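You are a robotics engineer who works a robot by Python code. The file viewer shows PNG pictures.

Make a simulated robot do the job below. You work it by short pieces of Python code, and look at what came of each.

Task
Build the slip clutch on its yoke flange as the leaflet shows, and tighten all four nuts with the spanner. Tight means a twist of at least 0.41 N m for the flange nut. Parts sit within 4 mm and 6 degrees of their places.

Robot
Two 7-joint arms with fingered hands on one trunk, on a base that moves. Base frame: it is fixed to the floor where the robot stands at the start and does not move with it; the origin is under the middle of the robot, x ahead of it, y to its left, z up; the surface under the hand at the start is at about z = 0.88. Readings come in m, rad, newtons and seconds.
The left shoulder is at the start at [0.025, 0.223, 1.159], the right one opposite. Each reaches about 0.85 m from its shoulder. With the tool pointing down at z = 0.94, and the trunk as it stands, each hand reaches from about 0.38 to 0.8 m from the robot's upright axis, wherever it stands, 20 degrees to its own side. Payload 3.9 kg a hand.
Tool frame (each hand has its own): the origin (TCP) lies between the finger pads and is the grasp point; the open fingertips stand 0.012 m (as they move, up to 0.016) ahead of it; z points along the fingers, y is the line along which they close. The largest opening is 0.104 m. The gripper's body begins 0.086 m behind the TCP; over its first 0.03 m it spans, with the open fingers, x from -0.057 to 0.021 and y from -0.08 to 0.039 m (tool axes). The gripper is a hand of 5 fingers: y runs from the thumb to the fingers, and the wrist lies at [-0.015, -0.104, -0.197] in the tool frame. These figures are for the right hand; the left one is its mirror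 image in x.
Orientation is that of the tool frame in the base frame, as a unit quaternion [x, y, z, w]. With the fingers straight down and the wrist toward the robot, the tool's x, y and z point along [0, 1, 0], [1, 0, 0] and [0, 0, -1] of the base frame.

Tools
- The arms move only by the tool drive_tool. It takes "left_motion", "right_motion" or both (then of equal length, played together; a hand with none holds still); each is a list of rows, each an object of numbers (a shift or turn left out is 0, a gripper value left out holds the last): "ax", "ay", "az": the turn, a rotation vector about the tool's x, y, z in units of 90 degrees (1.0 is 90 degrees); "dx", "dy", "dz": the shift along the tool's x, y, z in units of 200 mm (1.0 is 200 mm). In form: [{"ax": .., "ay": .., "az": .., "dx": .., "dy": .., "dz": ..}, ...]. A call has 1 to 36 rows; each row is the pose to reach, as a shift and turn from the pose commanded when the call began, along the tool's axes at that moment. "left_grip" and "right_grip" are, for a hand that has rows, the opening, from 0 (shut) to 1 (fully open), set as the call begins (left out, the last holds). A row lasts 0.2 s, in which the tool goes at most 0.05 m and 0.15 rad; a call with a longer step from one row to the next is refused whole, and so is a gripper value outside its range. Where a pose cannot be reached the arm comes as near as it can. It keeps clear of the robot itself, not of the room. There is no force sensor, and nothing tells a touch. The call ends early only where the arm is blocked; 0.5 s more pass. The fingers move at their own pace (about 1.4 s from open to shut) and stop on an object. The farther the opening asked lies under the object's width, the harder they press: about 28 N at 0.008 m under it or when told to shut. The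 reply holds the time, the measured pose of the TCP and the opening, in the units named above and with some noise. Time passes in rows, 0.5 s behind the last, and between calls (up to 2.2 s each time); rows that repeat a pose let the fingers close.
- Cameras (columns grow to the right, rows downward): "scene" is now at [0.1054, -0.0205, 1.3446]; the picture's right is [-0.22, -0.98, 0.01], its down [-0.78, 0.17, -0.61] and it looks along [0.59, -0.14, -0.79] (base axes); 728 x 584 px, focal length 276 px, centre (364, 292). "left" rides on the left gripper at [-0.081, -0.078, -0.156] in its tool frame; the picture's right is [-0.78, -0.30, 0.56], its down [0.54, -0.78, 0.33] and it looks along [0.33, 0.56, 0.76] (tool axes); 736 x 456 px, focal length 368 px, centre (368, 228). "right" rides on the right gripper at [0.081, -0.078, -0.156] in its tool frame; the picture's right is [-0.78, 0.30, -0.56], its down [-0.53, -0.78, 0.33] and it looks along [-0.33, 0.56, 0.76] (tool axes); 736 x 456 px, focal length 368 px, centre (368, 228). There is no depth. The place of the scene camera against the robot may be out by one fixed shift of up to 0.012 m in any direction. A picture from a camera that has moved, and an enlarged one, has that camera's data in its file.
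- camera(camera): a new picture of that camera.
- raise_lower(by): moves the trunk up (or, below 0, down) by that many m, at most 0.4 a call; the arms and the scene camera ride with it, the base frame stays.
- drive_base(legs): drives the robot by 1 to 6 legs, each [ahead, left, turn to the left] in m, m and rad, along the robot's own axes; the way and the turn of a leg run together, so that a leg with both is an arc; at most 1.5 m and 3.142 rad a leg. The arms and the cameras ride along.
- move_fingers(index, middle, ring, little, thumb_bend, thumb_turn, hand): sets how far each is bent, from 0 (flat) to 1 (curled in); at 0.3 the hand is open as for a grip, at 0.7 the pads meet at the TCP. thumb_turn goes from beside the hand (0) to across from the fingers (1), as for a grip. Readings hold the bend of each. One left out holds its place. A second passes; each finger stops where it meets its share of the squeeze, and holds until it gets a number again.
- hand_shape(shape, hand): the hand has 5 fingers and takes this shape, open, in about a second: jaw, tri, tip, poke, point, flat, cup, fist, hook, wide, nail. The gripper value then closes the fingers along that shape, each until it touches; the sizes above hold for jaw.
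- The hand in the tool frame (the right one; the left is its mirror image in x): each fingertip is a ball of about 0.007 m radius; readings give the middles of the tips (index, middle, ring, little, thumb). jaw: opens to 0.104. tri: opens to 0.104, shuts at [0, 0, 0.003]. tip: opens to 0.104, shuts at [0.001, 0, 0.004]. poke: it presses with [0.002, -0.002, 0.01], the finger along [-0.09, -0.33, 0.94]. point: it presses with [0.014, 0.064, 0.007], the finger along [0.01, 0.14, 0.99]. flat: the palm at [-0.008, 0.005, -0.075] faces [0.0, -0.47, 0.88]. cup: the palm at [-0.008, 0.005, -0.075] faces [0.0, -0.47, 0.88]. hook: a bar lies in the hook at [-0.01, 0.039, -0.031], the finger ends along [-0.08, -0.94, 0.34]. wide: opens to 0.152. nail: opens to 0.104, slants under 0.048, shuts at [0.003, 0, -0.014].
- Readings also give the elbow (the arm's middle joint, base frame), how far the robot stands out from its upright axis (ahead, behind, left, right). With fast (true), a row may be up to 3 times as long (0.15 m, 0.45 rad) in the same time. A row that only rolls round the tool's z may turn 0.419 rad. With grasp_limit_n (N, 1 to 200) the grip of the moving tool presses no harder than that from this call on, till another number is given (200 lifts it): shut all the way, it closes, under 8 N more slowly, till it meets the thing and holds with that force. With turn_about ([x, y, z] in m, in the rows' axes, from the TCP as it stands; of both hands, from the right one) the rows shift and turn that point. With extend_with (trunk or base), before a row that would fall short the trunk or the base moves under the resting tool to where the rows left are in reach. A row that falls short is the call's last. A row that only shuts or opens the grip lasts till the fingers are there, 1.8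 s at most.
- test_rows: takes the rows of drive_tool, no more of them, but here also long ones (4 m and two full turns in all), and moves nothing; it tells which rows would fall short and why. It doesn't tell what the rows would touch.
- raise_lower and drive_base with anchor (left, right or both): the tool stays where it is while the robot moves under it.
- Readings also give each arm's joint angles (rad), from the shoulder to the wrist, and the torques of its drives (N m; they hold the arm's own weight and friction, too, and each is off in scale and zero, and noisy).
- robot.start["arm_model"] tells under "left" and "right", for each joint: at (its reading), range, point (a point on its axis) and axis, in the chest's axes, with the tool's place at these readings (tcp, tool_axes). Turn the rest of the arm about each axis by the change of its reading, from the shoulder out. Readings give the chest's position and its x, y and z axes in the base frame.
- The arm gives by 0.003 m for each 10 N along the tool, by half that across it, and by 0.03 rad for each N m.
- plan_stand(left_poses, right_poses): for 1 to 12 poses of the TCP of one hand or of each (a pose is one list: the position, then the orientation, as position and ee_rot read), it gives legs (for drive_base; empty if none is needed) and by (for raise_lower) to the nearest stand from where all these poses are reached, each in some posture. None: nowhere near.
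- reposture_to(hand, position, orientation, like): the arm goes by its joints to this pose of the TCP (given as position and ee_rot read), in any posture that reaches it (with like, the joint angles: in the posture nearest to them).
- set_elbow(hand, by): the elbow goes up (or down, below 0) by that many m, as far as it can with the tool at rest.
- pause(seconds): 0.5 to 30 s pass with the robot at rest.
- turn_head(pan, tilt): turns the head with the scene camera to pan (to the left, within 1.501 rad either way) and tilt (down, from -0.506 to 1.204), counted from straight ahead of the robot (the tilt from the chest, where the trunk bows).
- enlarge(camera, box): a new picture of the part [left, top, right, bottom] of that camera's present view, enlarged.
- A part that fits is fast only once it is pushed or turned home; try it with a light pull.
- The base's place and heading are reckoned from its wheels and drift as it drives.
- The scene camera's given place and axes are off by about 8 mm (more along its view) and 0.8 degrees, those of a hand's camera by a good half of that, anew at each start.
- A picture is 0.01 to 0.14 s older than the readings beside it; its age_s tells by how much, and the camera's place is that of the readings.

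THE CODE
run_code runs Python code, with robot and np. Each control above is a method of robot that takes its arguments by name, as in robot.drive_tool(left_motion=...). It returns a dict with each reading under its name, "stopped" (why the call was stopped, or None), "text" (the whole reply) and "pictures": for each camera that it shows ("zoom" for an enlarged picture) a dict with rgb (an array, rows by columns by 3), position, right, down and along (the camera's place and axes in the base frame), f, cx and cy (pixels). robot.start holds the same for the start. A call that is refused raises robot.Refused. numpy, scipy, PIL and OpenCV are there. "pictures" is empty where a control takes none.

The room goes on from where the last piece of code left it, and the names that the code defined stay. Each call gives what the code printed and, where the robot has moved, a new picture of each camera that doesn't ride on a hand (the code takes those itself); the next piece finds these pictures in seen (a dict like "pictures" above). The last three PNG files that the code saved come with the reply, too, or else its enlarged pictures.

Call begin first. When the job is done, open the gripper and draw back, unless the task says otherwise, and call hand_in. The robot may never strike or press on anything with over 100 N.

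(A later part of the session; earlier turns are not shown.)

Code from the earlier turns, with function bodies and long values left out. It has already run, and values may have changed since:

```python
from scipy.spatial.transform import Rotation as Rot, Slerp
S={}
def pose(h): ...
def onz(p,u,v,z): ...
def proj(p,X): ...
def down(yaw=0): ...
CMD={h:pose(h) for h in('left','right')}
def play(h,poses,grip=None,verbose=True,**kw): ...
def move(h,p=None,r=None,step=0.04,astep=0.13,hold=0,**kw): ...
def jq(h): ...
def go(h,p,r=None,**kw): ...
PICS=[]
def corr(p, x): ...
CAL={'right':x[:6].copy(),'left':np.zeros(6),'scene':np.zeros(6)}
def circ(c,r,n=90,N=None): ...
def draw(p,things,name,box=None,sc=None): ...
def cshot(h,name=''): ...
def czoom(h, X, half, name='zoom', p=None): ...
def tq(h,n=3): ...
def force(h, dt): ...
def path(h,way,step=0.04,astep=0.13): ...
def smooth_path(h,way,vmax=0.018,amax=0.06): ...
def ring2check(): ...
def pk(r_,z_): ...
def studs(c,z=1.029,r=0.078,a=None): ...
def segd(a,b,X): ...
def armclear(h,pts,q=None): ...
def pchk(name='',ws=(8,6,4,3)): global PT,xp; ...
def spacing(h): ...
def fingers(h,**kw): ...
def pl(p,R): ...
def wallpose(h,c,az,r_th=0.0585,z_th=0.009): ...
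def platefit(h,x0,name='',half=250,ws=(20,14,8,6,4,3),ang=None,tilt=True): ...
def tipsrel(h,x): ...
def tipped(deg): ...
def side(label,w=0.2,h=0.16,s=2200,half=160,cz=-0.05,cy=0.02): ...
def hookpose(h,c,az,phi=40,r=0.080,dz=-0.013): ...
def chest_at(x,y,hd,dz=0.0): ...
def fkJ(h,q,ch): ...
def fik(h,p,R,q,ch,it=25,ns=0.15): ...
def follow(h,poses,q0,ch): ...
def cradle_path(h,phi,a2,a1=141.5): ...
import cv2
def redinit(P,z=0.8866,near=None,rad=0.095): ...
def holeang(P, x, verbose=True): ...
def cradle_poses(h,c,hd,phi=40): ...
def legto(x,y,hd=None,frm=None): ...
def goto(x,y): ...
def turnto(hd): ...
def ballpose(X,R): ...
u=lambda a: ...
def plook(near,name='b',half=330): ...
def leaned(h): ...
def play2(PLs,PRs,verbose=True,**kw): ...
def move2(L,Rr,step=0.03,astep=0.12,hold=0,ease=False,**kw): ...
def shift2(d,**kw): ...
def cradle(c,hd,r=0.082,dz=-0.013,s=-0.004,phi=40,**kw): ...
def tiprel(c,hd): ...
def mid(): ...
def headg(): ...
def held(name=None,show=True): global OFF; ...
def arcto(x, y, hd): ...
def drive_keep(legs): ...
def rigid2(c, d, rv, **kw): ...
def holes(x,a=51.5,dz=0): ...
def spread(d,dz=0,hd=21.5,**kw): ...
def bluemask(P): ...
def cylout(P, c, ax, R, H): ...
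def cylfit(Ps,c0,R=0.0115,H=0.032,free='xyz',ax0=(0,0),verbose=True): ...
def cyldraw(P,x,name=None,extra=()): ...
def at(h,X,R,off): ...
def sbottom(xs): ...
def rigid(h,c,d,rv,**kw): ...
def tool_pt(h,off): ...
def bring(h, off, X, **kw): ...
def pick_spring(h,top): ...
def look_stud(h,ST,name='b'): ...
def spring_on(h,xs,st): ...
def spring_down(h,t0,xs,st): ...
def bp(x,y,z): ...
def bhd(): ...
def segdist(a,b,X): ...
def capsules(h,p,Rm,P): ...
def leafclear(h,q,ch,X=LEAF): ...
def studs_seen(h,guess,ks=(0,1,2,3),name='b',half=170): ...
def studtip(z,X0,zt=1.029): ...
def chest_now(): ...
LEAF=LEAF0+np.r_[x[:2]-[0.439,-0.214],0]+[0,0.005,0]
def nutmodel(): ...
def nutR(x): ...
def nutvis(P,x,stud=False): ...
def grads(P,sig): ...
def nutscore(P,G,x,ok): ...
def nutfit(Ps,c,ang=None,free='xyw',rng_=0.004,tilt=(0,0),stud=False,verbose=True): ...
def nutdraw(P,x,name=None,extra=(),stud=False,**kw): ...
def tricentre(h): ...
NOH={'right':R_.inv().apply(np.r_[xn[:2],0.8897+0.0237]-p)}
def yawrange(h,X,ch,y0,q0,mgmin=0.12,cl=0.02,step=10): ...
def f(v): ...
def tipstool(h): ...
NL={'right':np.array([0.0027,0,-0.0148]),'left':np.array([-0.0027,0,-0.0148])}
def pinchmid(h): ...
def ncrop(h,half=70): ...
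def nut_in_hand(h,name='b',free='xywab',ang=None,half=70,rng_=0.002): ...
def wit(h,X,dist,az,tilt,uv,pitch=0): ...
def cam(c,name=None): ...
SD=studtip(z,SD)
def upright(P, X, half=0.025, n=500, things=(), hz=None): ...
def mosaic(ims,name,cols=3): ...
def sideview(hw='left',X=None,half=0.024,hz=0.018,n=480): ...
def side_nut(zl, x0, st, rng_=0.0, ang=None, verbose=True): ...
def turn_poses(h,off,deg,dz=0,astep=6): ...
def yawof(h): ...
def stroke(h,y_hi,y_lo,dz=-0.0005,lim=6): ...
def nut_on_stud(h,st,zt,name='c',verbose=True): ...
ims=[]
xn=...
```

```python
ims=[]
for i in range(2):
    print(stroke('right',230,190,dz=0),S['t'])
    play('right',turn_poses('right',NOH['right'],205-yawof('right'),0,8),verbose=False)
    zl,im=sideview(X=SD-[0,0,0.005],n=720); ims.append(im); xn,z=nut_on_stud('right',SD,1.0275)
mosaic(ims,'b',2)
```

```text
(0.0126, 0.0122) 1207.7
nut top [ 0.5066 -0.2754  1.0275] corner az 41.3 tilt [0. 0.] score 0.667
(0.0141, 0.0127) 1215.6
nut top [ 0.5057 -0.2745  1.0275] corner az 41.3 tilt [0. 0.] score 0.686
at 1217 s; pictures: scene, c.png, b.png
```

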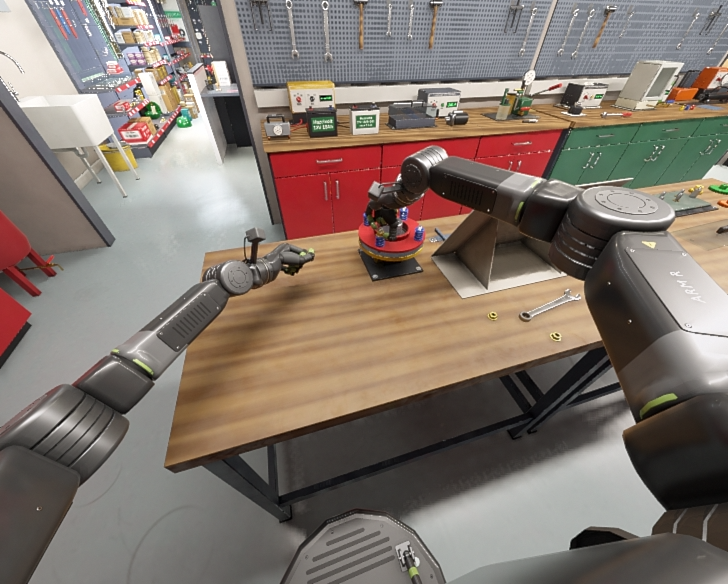

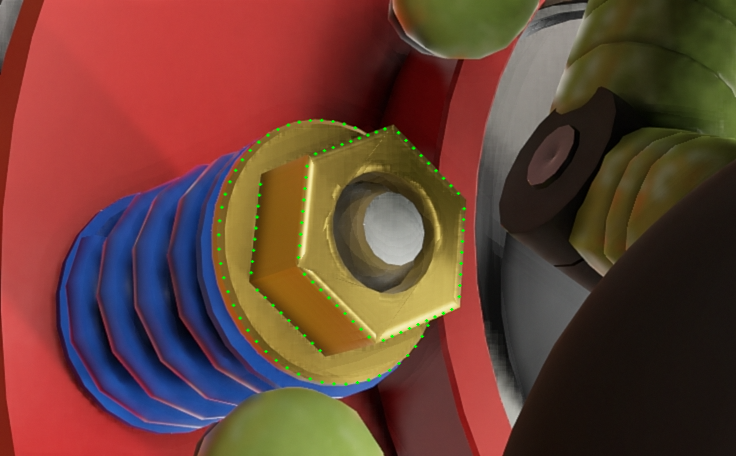

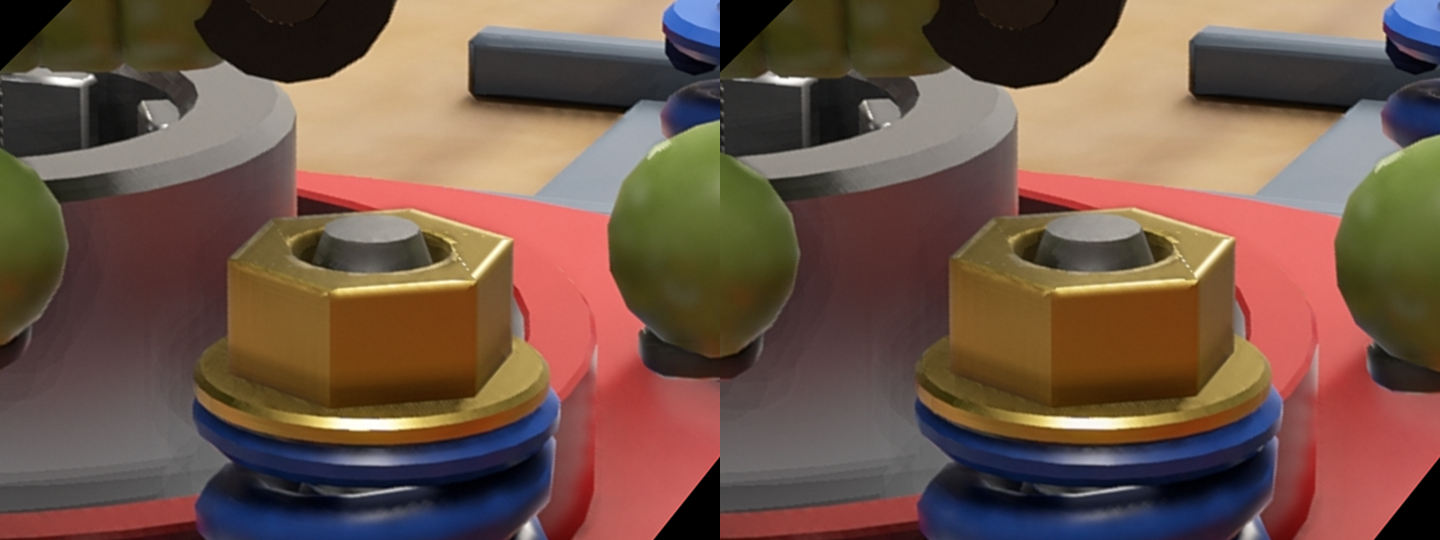

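```python
def near_yaw(a,pref): return a+60*round((pref-a)/60)
def pick_nut(h,guess,pref):
    R=down(pref)
    go(h,at(h,np.r_[guess[:2],0.94],R,NL[h]),R,grip=0.33)
    z=czoom(h,np.r_[guess[:2],0.886],80,''); x=nutfit([z],np.r_[guess[:2],0.8895],None,rng_=0.012); nutdraw(z,x,'a')
    R=down(near_yaw(np.degrees(x[3])+30,pref)); N=x[:3].copy()
    move(h,at(h,N+[0,0,0.022],R,NL[h]),R,step=0.012)
    z=czoom(h,N,70,''); x=nutfit([z],N,np.degrees(x[3]),rng_=0.003); N=x[:3].copy()
    move(h,CMD[h][0]+np.r_[N[:2],0.893]-pinchmid(h),step=0.006)
    z=czoom(h,N,80,''); x=nutfit([z],N,np.degrees(x[3]),rng_=0.003); N=x[:3].copy()
    t0=tq(h,3); d=N-pinchmid(h); print('off mm',(d*1000).round(1)); d[2]=0.890-pinchmid(h)[2]
    for i in range(9):
        move(h,CMD[h][0]+d,verbose=False); d=np.array([0,0,-0.001])
        F=force(h,tq(h,2)-t0); print(' ',pinchmid(h)[2].round(4),F.round(1))
        if F[2]>2.0: break
    else: print('no touch'); return
    zc=pose(h)[0][2]
    move(h,grip=0.0,grasp_limit_n=5,hold=2)
    move(h,CMD[h][0]+[0,0,0.016],step=0.008)
    NOH[h]=NL[h]+[0,0,-0.0017]
    x,z=nut_in_hand(h,'c'); p,R_=pose(h); NOH[h]=R_.inv().apply(x[:3]-p); return x
move('right',CMD['right'][0]+[0,0,0.05],step=0.015)
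N2=onz(seen['scene'],493,315,0.886); print(N2)
go('right',[0.68,-0.16,1.06],down(190))
go('right',[0.715,-0.03,0.98],down(180))
P=cshot('right','b')
```

```text
right at [ 0.5046 -0.2724  1.0632] err mm [ 0.7  1.4 -0.3] deg [-0.1  0.1  0.2] w 0.0345 t 1217.8
[ 0.7039 -0.0041  0.886 ]
right at [ 0.6801 -0.1567  1.0606] err mm [0.1 3.3 0.6] deg [-0.3 -0.  -0.2] w 0.0345 t 1220.1
right at [ 0.7152 -0.0274  0.9795] err mm [ 0.2  2.6 -0.5] deg [-0.   0.2  0.1] w 0.0345 t 1221.4
at 1221 s; pictures: scene, b.png
```

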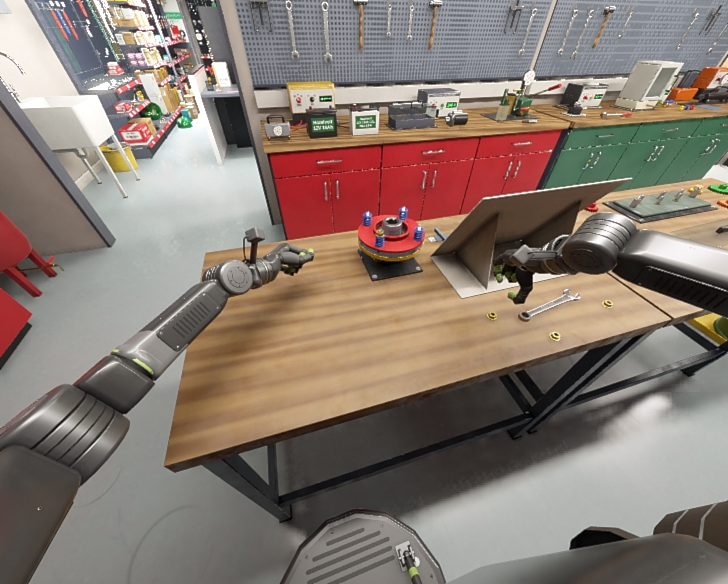

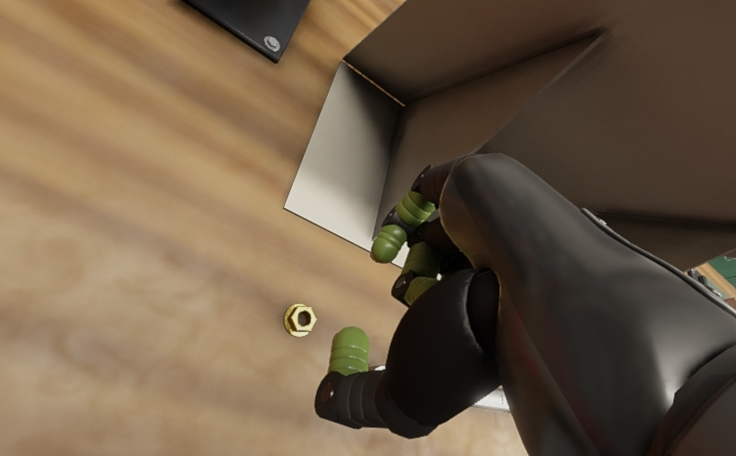

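```python
N2=onz(P,303,319,0.8895); print(N2,'rib',onz(P,376,238,0.882),'ring',onz(P,385,372,0.89))
x=pick_nut('right',N2,180)
```

```text
[ 0.7056 -0.0195  0.8895] rib [0.6066 0.0157 0.882 ] ring [0.7111 0.0582 0.89  ]
right at [ 0.7076 -0.0152  0.9265] err mm [2.  1.6 1.3] deg [-0.1  0.1  0.1] w 0.0345 t 1222.4
nut top [ 0.7054 -0.0174  0.8895] corner az 52.7 tilt [0. 0.] score 0.721
right at [ 0.7049 -0.013   0.8959] err mm [ 0.5  1.9 -0.8] deg [-0.1 -0.2 -0.1] w 0.0345 t 1224.4
nut top [ 0.706  -0.0181  0.8895] corner az 53.0 tilt [0. 0.] score 0.63
right at [ 0.7047 -0.0159  0.8788] err mm [ 0.1  2.4 -0.7] deg [-0.2 -0.1 -0.1] w 0.0345 t 1225.5
nut top [ 0.705  -0.0184  0.8895] corner az 52.6 tilt [0. 0.] score 0.617
off mm [ 0.  -0.4 -3.2]
  0.8898 [-0.4 -0.4 -0.6]
  0.8899 [-0.3 -0.4 -0.5]
  0.8888 [-0.2 -0.   0.1]
  0.8861 [-0.8  0.1  1.2]
  0.8865 [-1.7  0.2  1.8]
  0.8877 [-0.9  0.2  3.8]
right at [ 0.7057 -0.0172  0.873 ] err mm [1.1 1.5 1.1] deg [-0.3 -0.1 -0. ] w 0.0191 t 1234.0
right at [ 0.7054 -0.0171  0.8874] err mm [ 0.8  1.6 -0.5] deg [-0.2 -0.  -0. ] w 0.0178 t 1234.9
nut top [ 0.7069 -0.0169  0.9039] corner az 53.1 tilt [-1.4 -0.2] score 0.499
  in tool mm [  0.4  -1.4 -16.5] w 0.0178
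at 1235 s; pictures: scene, a.png, c.png
```

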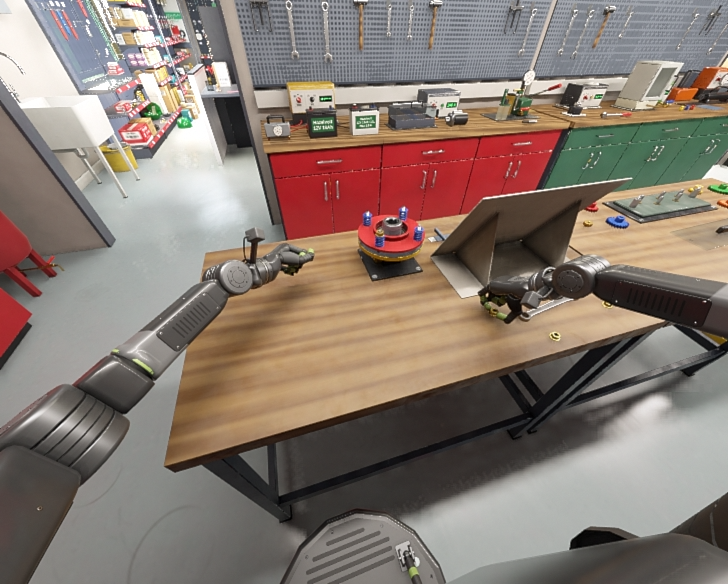

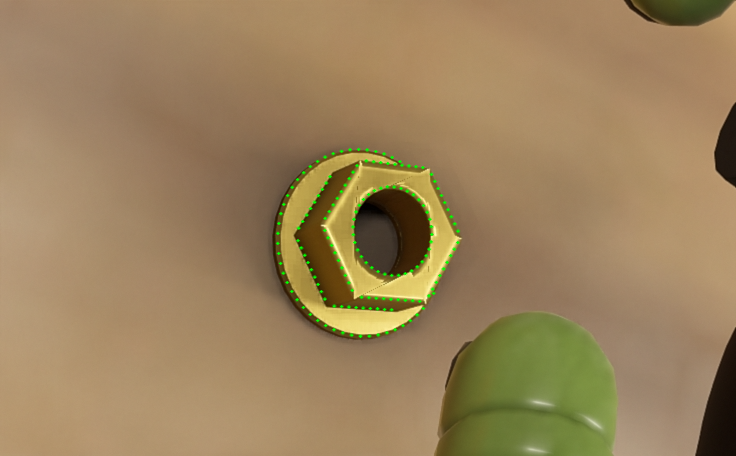

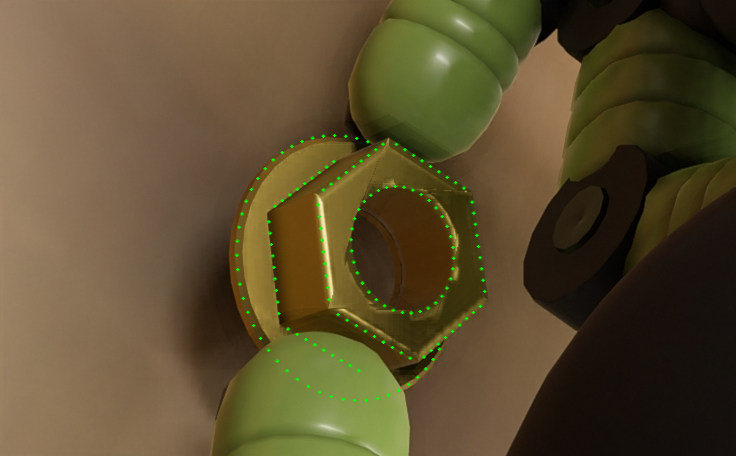

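```python
def pathclear(h,ps):
    ch=chest_now(); q=jq(h); cl=[]
    for p,R_ in ps:
        q,e,_=fik(h,np.array(p),R_,q,ch,it=14); cl.append(leafclear(h,q,ch,LEAF) if e<0.003 else -1)
    return np.round(cl,3)
SA=np.array([0.4915,-0.1648,1.029]); R=down(180)
way=[([0.715,-0.15,0.91],down(190)),([0.65,-0.22,1.045],R),([0.52,-0.172,1.045],R)]
print(pathclear('right',path('right',way,0.03)))
print(pathclear('right',[(at('right',SA-[0,0,0.002],down(y),NOH['right']),down(y)) for y in range(220,89,-10)]))
play('right',smooth_path('right',way,vmax=0.012))
xn,z=nut_in_hand('right','c'); z=czoom('right',SA+[0,0,0.008],90,''); SA=studtip(z,SA); print(SA); draw(z,[circ(SA,0.00325,16)],'a',sc=1)
zl=czoom('left',SA,62,'b')
```

```text
[0.151 0.149 0.147 0.147 0.149 0.131 0.114 0.1   0.089 0.082 0.08  0.062
 0.049 0.041 0.034 0.033]
[ 0.002  0.002  0.004  0.012  0.022  0.033  0.042  0.039  0.031  0.023
  0.016  0.014 -1.    -1.   ]
right at [ 0.5195 -0.1718  1.0454] err mm [-0.5  0.2  0.4] deg [0.2 0.2 0.2] w 0.0181 t 1243.4
nut top [ 0.5209 -0.1745  1.0619] corner az 29.2 tilt [ 0.5 -2.1] score 0.589
  in tool mm [  2.6  -1.4 -16.5] w 0.0181
[ 0.4908 -0.166   1.029 ]
at 1243 s; pictures: scene, c.png, a.png, b.png
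```

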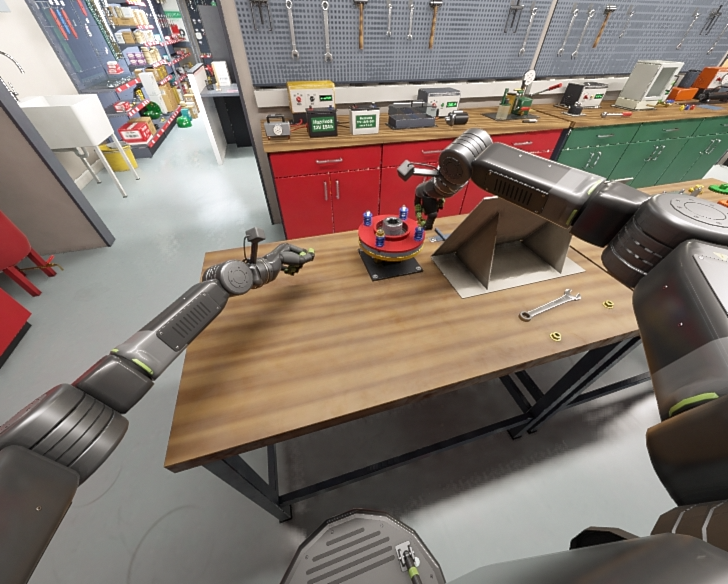

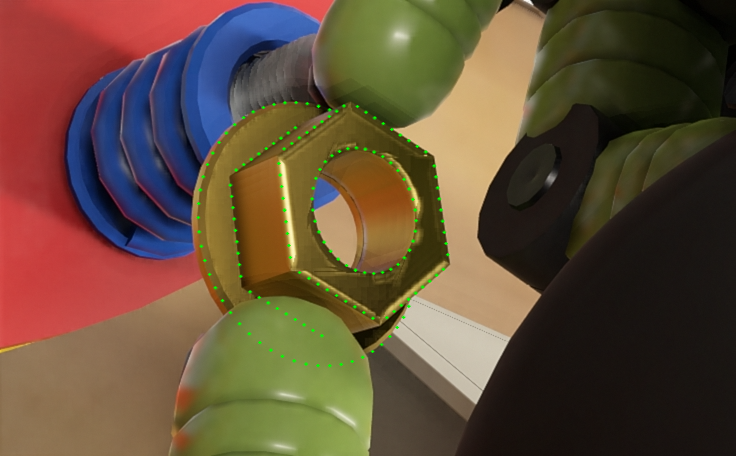

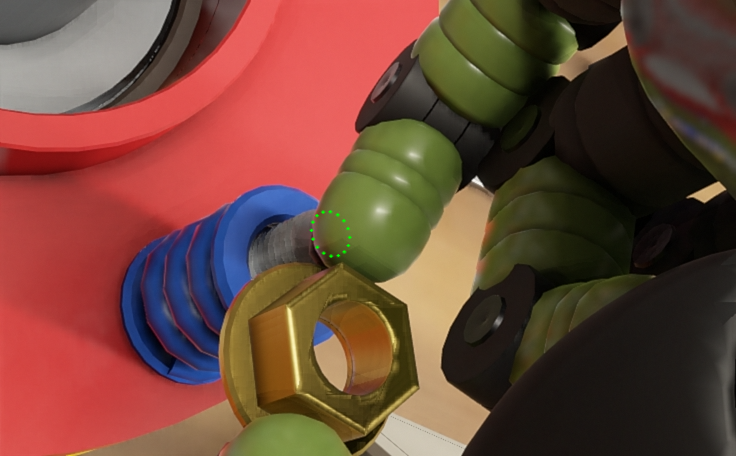

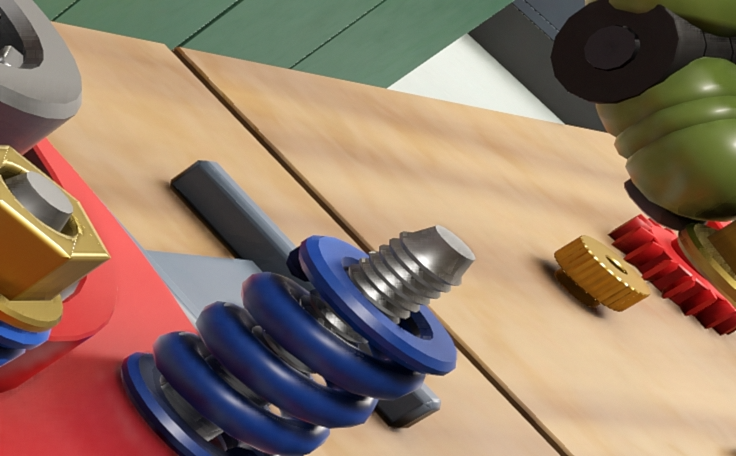

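```python
def capclear(h,q,ch):
    p,Rm,J,P=fkJ(h,q,ch); return np.array([segdist(a,b,LEAF)-r for a,b,r in capsules(h,p,Rm,P)])
q=jq('right'); ch=chest_now()
for y in range(220,99,-20):
    q,e,_=fik('right',at('right',SA-[0,0,0.002],down(y),NOH['right']),down(y),q,ch); print(y,round(e,3),capclear('right',q,ch).round(3))
move('right',CMD['right'][0]+np.r_[SA[:2],1.066]-xn[:3],step=0.008)
xn,z=nut_in_hand('right','c'); z=czoom('right',SA+[0,0,0.012],90,''); SA=studtip(z,SA); print(SA); draw(z,[circ(SA,0.00325,16)],'a',sc=1)
zl=czoom('left',SA,62,''); SAl=studtip(zl,onz(zl,*proj(zl,SA+[0.002,0,0]),1.029)); draw(zl,[circ(SAl,0.00325,16)],'b',sc=1); print(SAl)
```

```text
220 0.0 [0.193 0.001 0.018 0.023 0.025 0.091 0.091 0.092 0.032]
200 0.0 [0.208 0.004 0.011 0.015 0.049 0.093 0.078 0.088 0.042]
180 0.0 [0.209 0.022 0.029 0.029 0.08  0.094 0.065 0.081 0.055]
160 0.0 [0.198 0.045 0.058 0.044 0.111 0.09  0.048 0.073 0.069]
140 0.0 [0.182 0.066 0.09  0.053 0.139 0.077 0.032 0.065 0.081]
120 0.0 [0.174 0.087 0.12  0.064 0.161 0.063 0.018 0.056 0.09 ]
100 0.011 [0.189 0.112 0.14  0.068 0.17  0.041 0.013 0.041 0.092]
right at [ 0.4904 -0.1631  1.0481] err mm [ 0.6  0.4 -1. ] deg [0.2 0.1 0.2] w 0.0181 t 1244.6
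nut top [ 0.4888 -0.1634  1.0646] corner az 30.8 tilt [ 0.5 -1.9] score 0.561
  in tool mm [  0.2   1.6 -16.5] w 0.0181
[ 0.4906 -0.1657  1.029 ]
[ 0.4926 -0.1679  1.029 ]
at 1245 s; pictures: scene, c.png, a.png, b.png
```

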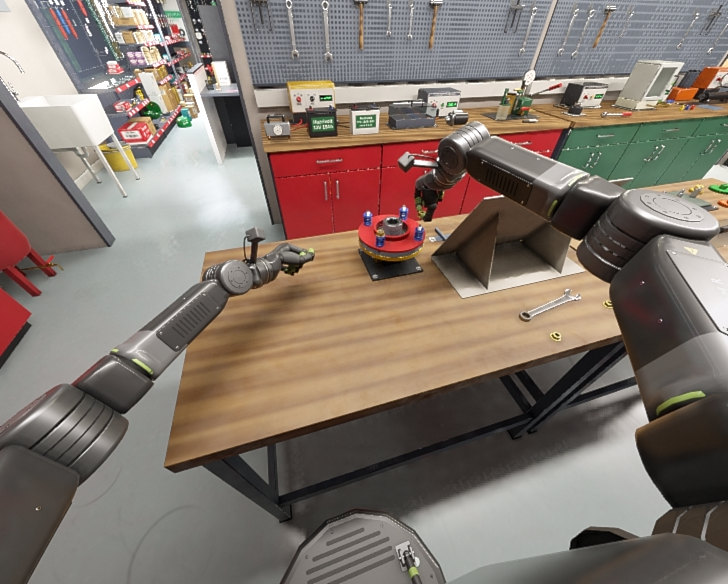

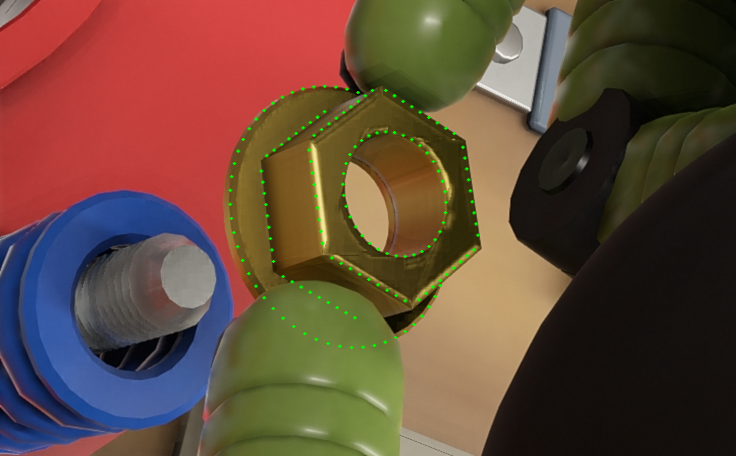

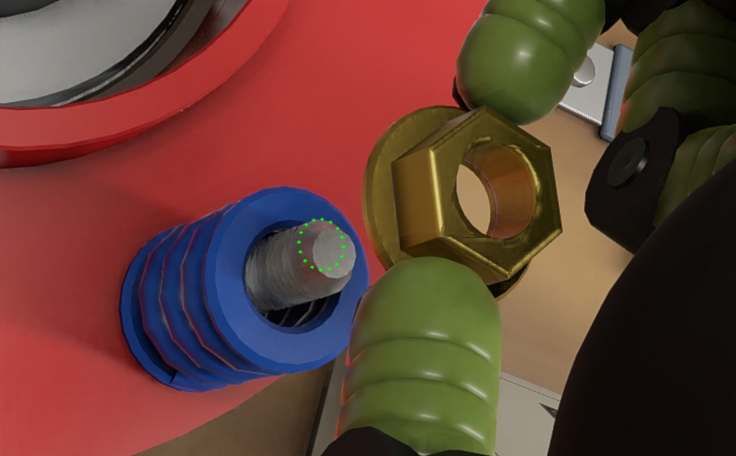

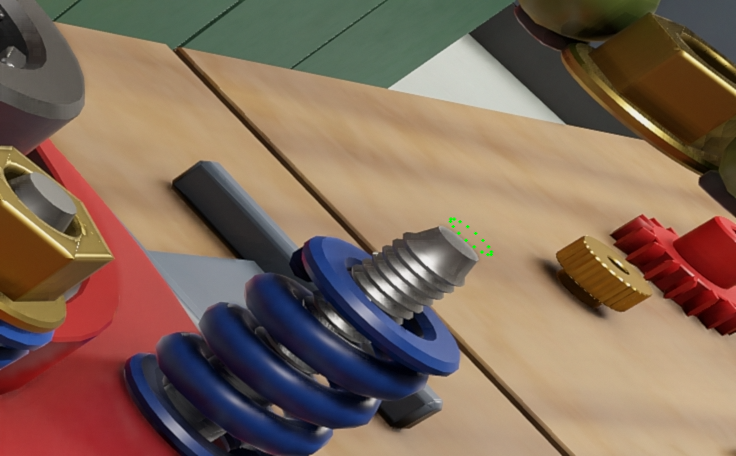

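```python
def studtip(P,X0,zt=1.029,rng_=0.005):
    X0=np.r_[X0[:2],zt]; o=np.array(P['position']); a=(X0-o)/np.linalg.norm(X0-o); r_=np.cross(a,[0,0,1]); r_/=np.linalg.norm(r_); d_=np.cross(a,r_)
    pxmm=np.linalg.norm(proj(P,X0+0.001*r_)-proj(P,X0)); t=np.radians(np.arange(0,360,12)); C=np.c_[np.cos(t),np.sin(t),0*t]; Tn=np.c_[-np.sin(t),np.cos(t),0*t]
    U0=proj(P,X0+0.00325*C); tt=proj(P,X0+0.00325*C+0.0005*Tn)-U0; tt/=np.linalg.norm(tt,axis=1)[:,None]; u0=proj(P,X0)
    G=grads(P,max(1,0.15*pxmm)); n=int(rng_*1000*pxmm); g=np.arange(-n,n+1,max(0.5,pxmm/8)); DX,DY=np.meshgrid(g,g)
    mx=(U0[:,0]+DX.reshape(-1,1)-0.5).astype(np.float32); my=(U0[:,1]+DY.reshape(-1,1)-0.5).astype(np.float32)
    gx=cv2.remap(G[0],mx,my,cv2.INTER_LINEAR); gy=cv2.remap(G[1],mx,my,cv2.INTER_LINEAR)
    gg=np.linalg.norm(gx*(-tt[None,:,1:2])+gy*tt[None,:,0:1],axis=2); sc=(gg/(gg+3)).mean(1); i=sc.argmax()
    return onz(P,u0[0]+DX.ravel()[i],u0[1]+DY.ravel()[i],zt)
SA=studtip(z,SA); SAl=studtip(zl,SAl); print(SA,SAl,onz(z,334,251,1.029),onz(zl,459,243,1.029))
mosaic([draw(z,[circ(SA,0.00325,16)],None,sc=1),draw(zl,[circ(SAl,0.00325,16)],None,sc=1)],'b',1)
```

```text
[ 0.4907 -0.1635  1.029 ] [ 0.4952 -0.1746  1.029 ] [ 0.4905 -0.1637  1.029 ] [ 0.4951 -0.1745  1.029 ]
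at 1245 s; pictures: b.png
```

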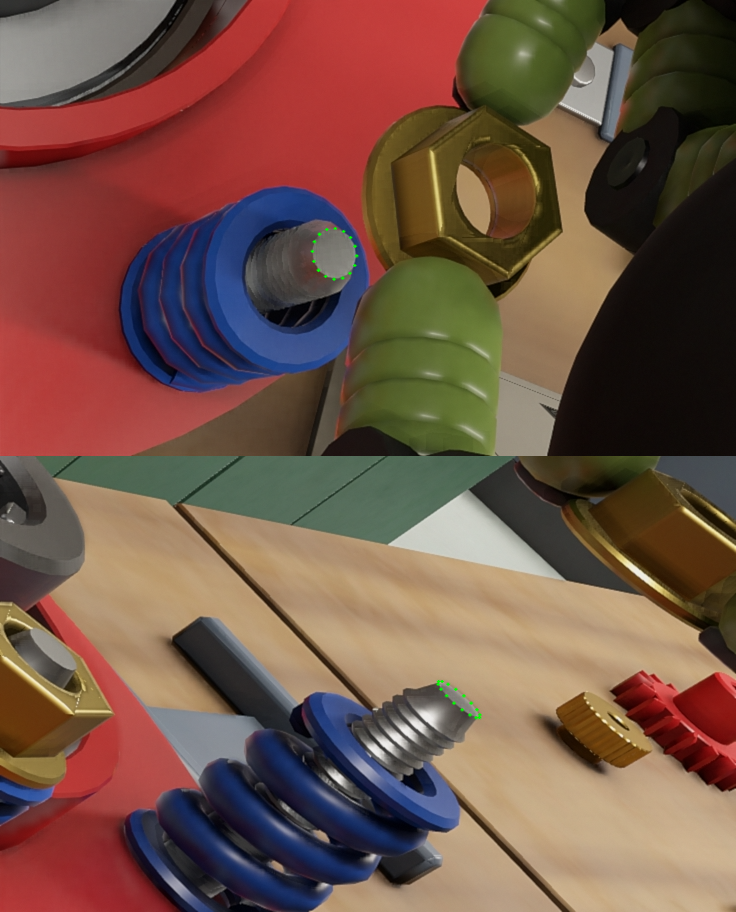

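```python
MOUNT={}
for h in ('left','right'):
    L=[p_ for p_ in PICS if p_.get('h')==h and p_.get('meas') is not None]
    ts=[];Rs=[]
    for p_ in L:
        q_=corr(p_,CAL[h]); pp,RR=p_['meas']; ts.append(RR.inv().apply(np.array(q_['position'])-pp)); Rs.append(RR.inv()*Rot.from_matrix(np.array([q_['right'],q_['down'],q_['along']]).T))
    MOUNT[h]=(np.mean(ts,0),Rot.concatenate(Rs).mean()); print(h,len(L),MOUNT[h][0],np.std(ts,0))
def campose(h,P):
    Rc=Rot.from_matrix(np.array([P['right'],P['down'],P['along']]).T); Rt=Rc*MOUNT[h][1].inv(); return np.array(P['position'])-Rt.apply(MOUNT[h][0]),Rt
print(campose('right',z)[0],pose('right')[0],np.degrees((campose('right',z)[1]*pose('right')[1].inv()).as_rotvec()))
print(z['f'],z['cx'],z['cy'])
```

```text
left 10 [-0.081  -0.0803 -0.1582] [0.001  0.0009 0.0011]
right 9 [ 0.0756 -0.0712 -0.153 ] [0.0006 0.001  0.0012]
[ 0.4887 -0.1619  1.0485] [ 0.4904 -0.1631  1.0481] [-0.1102 -0.0942  0.1313]
1504.4 474.3 -76.6
at 1245 s; pictures: none, as the robot has not moved
```

```python
def nut_in_hand(h,name='b',free='xywab',ang=None,half=70,rng_=0.003,centre=None,update=False):
    p,R_=pose(h); c=p+R_.apply(NOH[h]); z=czoom(h,c-[0,0,0.003] if centre is None else centre,half,'')
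    p,R_=campose(h,z); c=p+R_.apply(NOH[h])
    x=nutfit([z],c,ang,free,rng_=rng_); nutdraw(z,x,name); o=R_.inv().apply(x[:3]-p); print('  in tool mm',(o*1000).round(1),'w',S[h+'_width'])
    if update: NOH[h]=o
    return x,z
def nut_over(h,ST):
    xn,z=nut_in_hand(h,None,half=90,centre=ST+[0,0,0.014],update=True); st=studtip(z,ST); print('stud',st)
    nutdraw(z,xn,'a',[circ(st,0.00325,16)])
    move(h,CMD[h][0]+np.r_[st[:2],1.043]-xn[:3],step=0.006)
    return st
SA=nut_over('right',SA)
xn,z=nut_in_hand('right','c')
zl=czoom('left',SAl+[0,0,0.005],62,''); SAl=studtip(zl,SAl,rng_=0.002)
mosaic([upright(zl,SAl+[0,0,0.003],0.028,800,[circ(SAl,0.00325,16),SAl+np.linspace(0,0.015,16)[:,None]*[0,0,1]],hz=0.02)['drawn']],'b')
```

```text
nut top [ 0.489  -0.1635  1.065 ] corner az 29.2 tilt [ 0.5 -1.9] score 0.569
  in tool mm [  1.5  -0.3 -16.5] w 0.0181
stud [ 0.4906 -0.1635  1.029 ]
right at [ 0.4918 -0.1625  1.0273] err mm [0.3 1.1 0.2] deg [0.2 0.2 0.2] w 0.0181 t 1245.8
nut top [ 0.4908 -0.1649  1.0432] corner az 31.0 tilt [ 0.2 -0.9] score 0.564
  in tool mm [  1.6  -0.3 -16.5] w 0.0181
at 1246 s; pictures: scene, a.png, c.png, b.png
```

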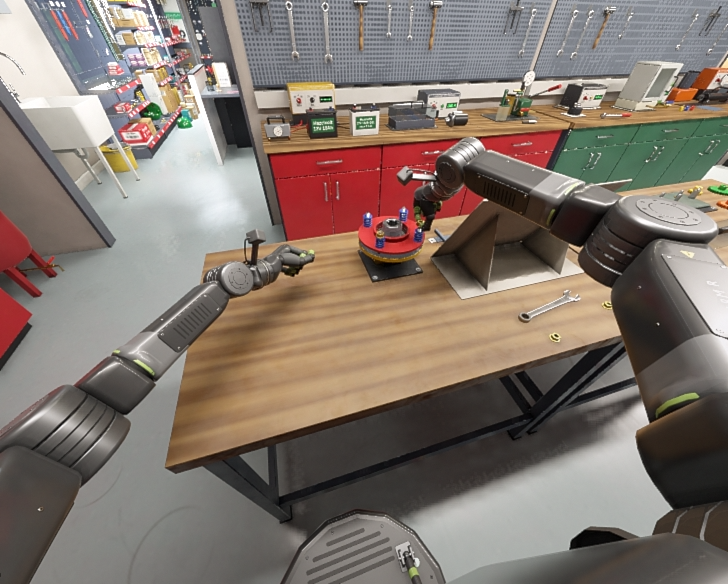

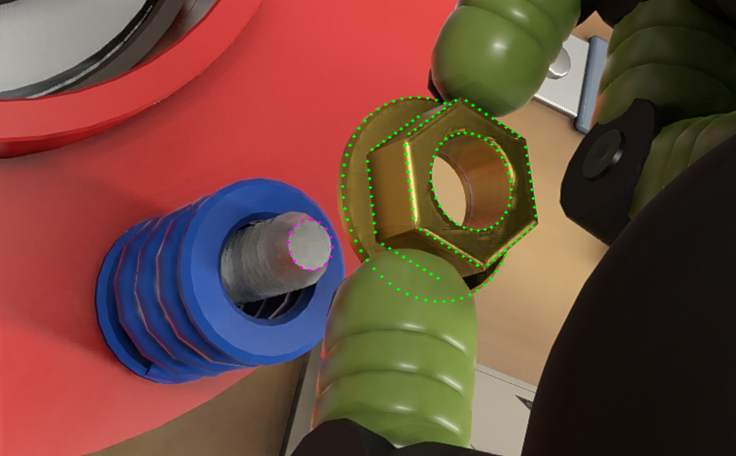

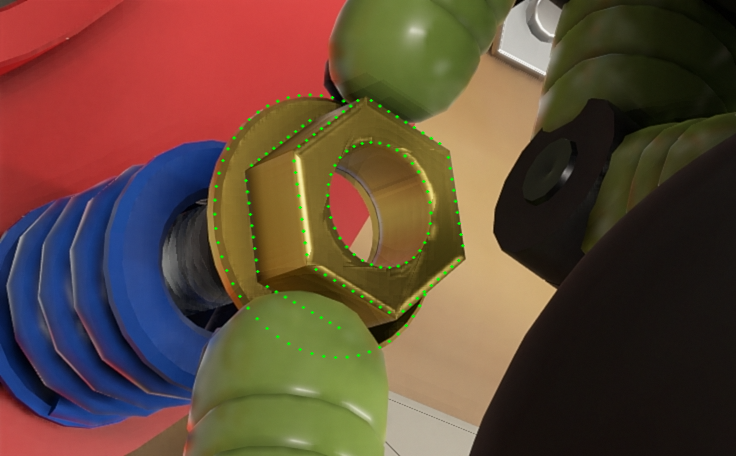

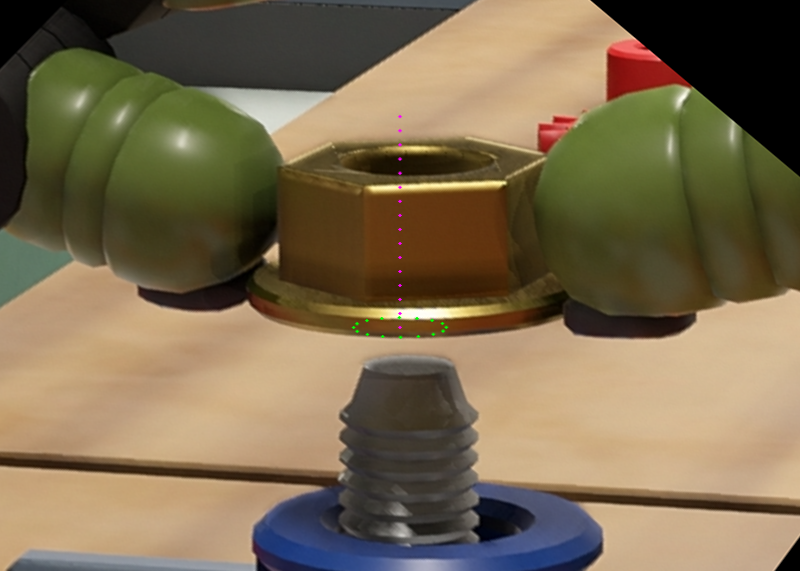

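```python
def seat_nut(h,d0=(0,0),view=None):
    t0=tq(h,3); ims=[]
    for d in ([d0[0],d0[1],-0.004],[0,0,-0.003],[0,0,-0.0013],[0,0,-0.001],[0,0,-0.001]):
        move(h,CMD[h][0]+d,step=0.001,verbose=False)
        F=force(h,tq(h,2)-t0); print(pinchmid(h)[2].round(4),F.round(1),S[h+'_width'])
        if view: ims.append(view())
        if F[2]>1.6: break
    return ims
vw=lambda: sideview(X=SAl-[0,0,0.001])[1]
ims=seat_nut('right',(-0.0006,0),vw)
xn,z=nut_in_hand('right','c')
mosaic(ims,'b',3)
```

```text
1.0363 [-0.9 -0.5 -1. ] 0.0181
1.0334 [-0.7 -0.6 -0.4] 0.0181
1.0334 [ 1.2 -1.3  0.4] 0.0181
1.0326 [-1.   0.2  2.1] 0.0182
nut top [ 0.4905 -0.1654  1.0345] corner az 31.0 tilt [-0.2  0.3] score 0.552
  in tool mm [  2.2  -0.5 -16.5] w 0.0182
at 1253 s; pictures: scene, c.png, b.png
```

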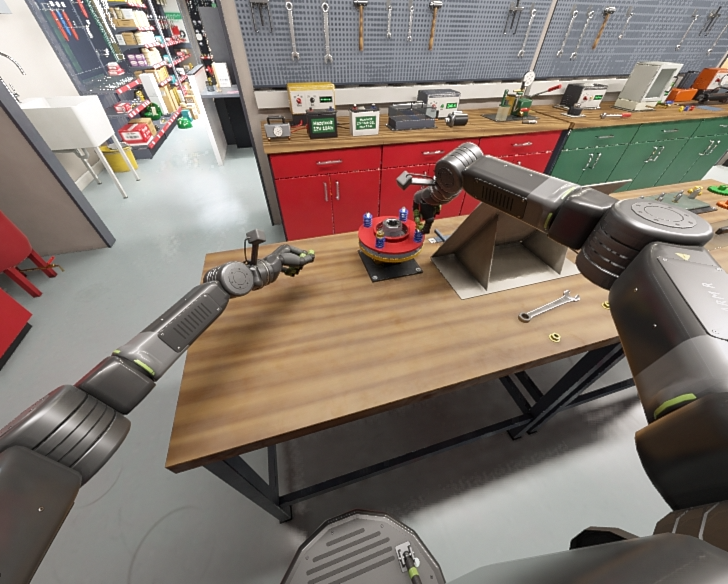

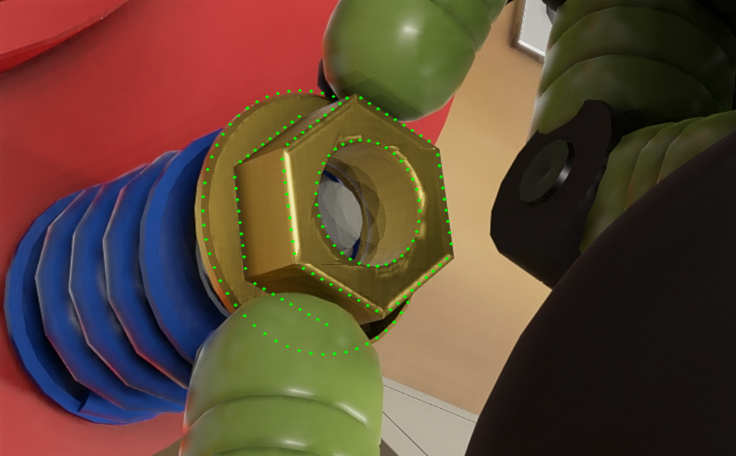

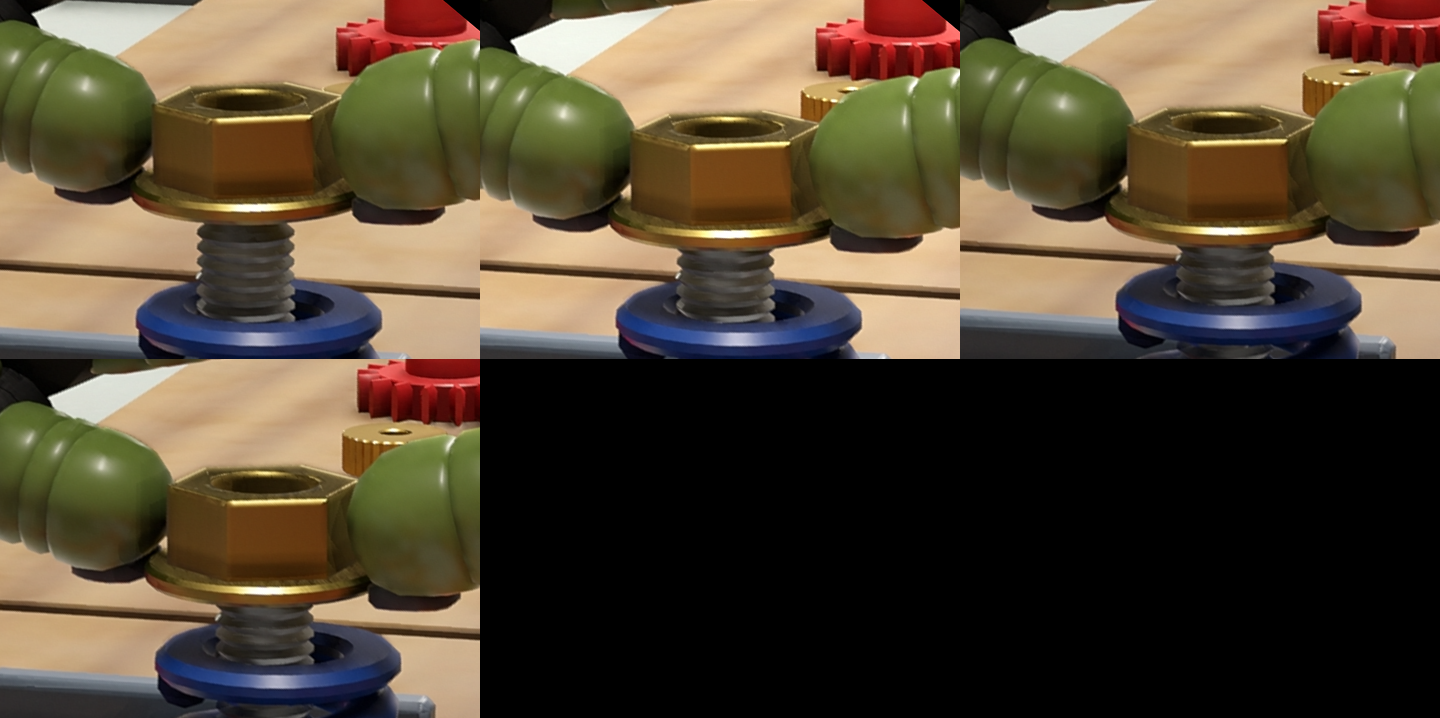

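```python
NOH['right']=np.array([0.0022,-0.0005,-0.0165])
play('right',turn_poses('right',NOH['right'],-55,-0.0003,5))
move('right',grip=0.34,verbose=False)
ims=[]
def look_mid(h,yaw=175):
    play(h,turn_poses(h,NOH[h],yaw-yawof(h),0,8),verbose=False)
look_mid('right',182); ims.append(vw()); xn,z=nut_on_stud('right',SA,1.034)
for i in range(6):
    print(stroke('right',182,124,dz=-0.00024),S['t'])
    if i in (2,5):
        look_mid('right',182); ims.append(vw()); xn,z=nut_on_stud('right',SA,1.033)
mosaic(ims,'b',3)
```

```text
right at [ 0.494  -0.1615  1.0173] err mm [ 1.1  2.6 -0.2] deg [-0.2 -0.2 -0.1] w 0.0181 t 1255.1
nut top [ 0.4903 -0.165   1.034 ] corner az 43.9 tilt [0. 0.] score 0.581
(0.017, 0.0163) 1264.4
(0.0168, 0.0169) 1272.2
(0.0166, 0.0167) 1280.3
nut top [ 0.4914 -0.1644  1.033 ] corner az 52.2 tilt [0. 0.] score 0.592
(0.0163, 0.0163) 1288.2
(0.016, 0.0159) 1296.3
(0.0171, 0.0171) 1304.3
nut top [ 0.4904 -0.1648  1.033 ] corner az 56.7 tilt [0. 0.] score 0.63
at 1307 s; pictures: scene, c.png, b.png
```

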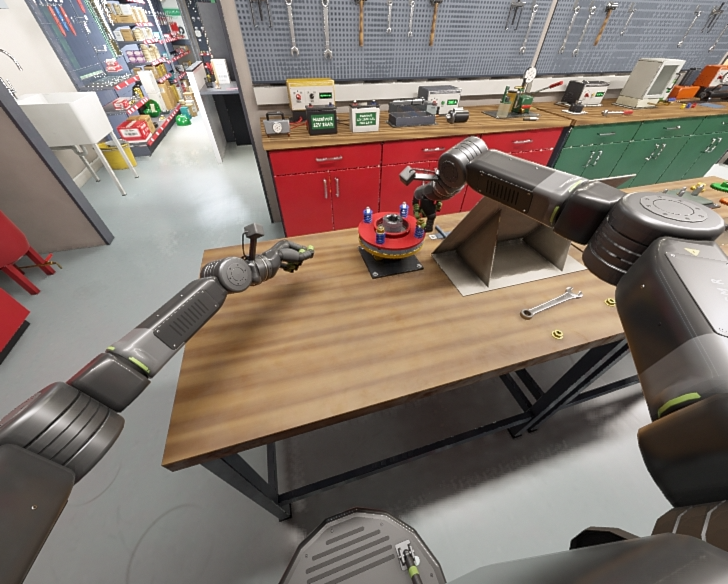

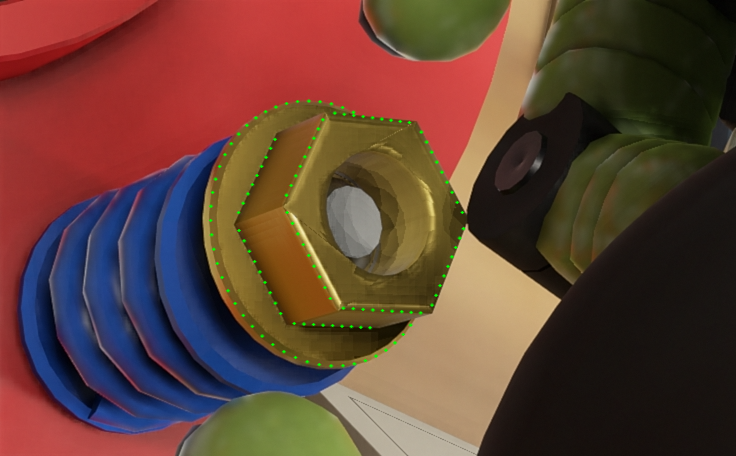

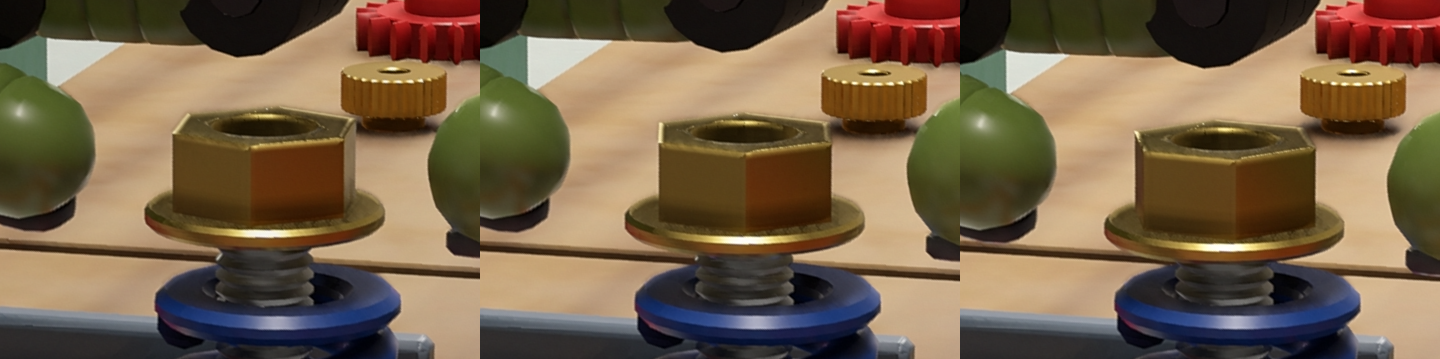

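```python
ims=[]
for i in range(16):
    w=stroke('right',182,124,dz=-0.00023)
    if i in (5,10,15):
        look_mid('right',182); ims.append(sideview(X=SAl-[0,0,0.005])[1]); xn,z=nut_on_stud('right',SA,1.0325-0.00023*i); print(w,(pinchmid('right')-xn[:3])*1000)
mosaic(ims,'b',3)
```

```text
nut top [ 0.4916 -0.1658  1.0314] corner az 15.1 tilt [0. 0.] score 0.653
(0.0159, 0.0159) [-1.3458  1.3089 -2.6082]
nut top [ 0.4902 -0.1634  1.0302] corner az 25.2 tilt [0. 0.] score 0.557
(0.0174, 0.0173) [ 0.5717 -1.1095 -2.8011]
nut top [ 0.4901 -0.1633  1.029 ] corner az 44.0 tilt [0. 0.] score 0.576
(0.0166, 0.0165) [ 0.7645 -1.1802 -1.8486]
at 1434 s; pictures: scene, c.png, b.png
```

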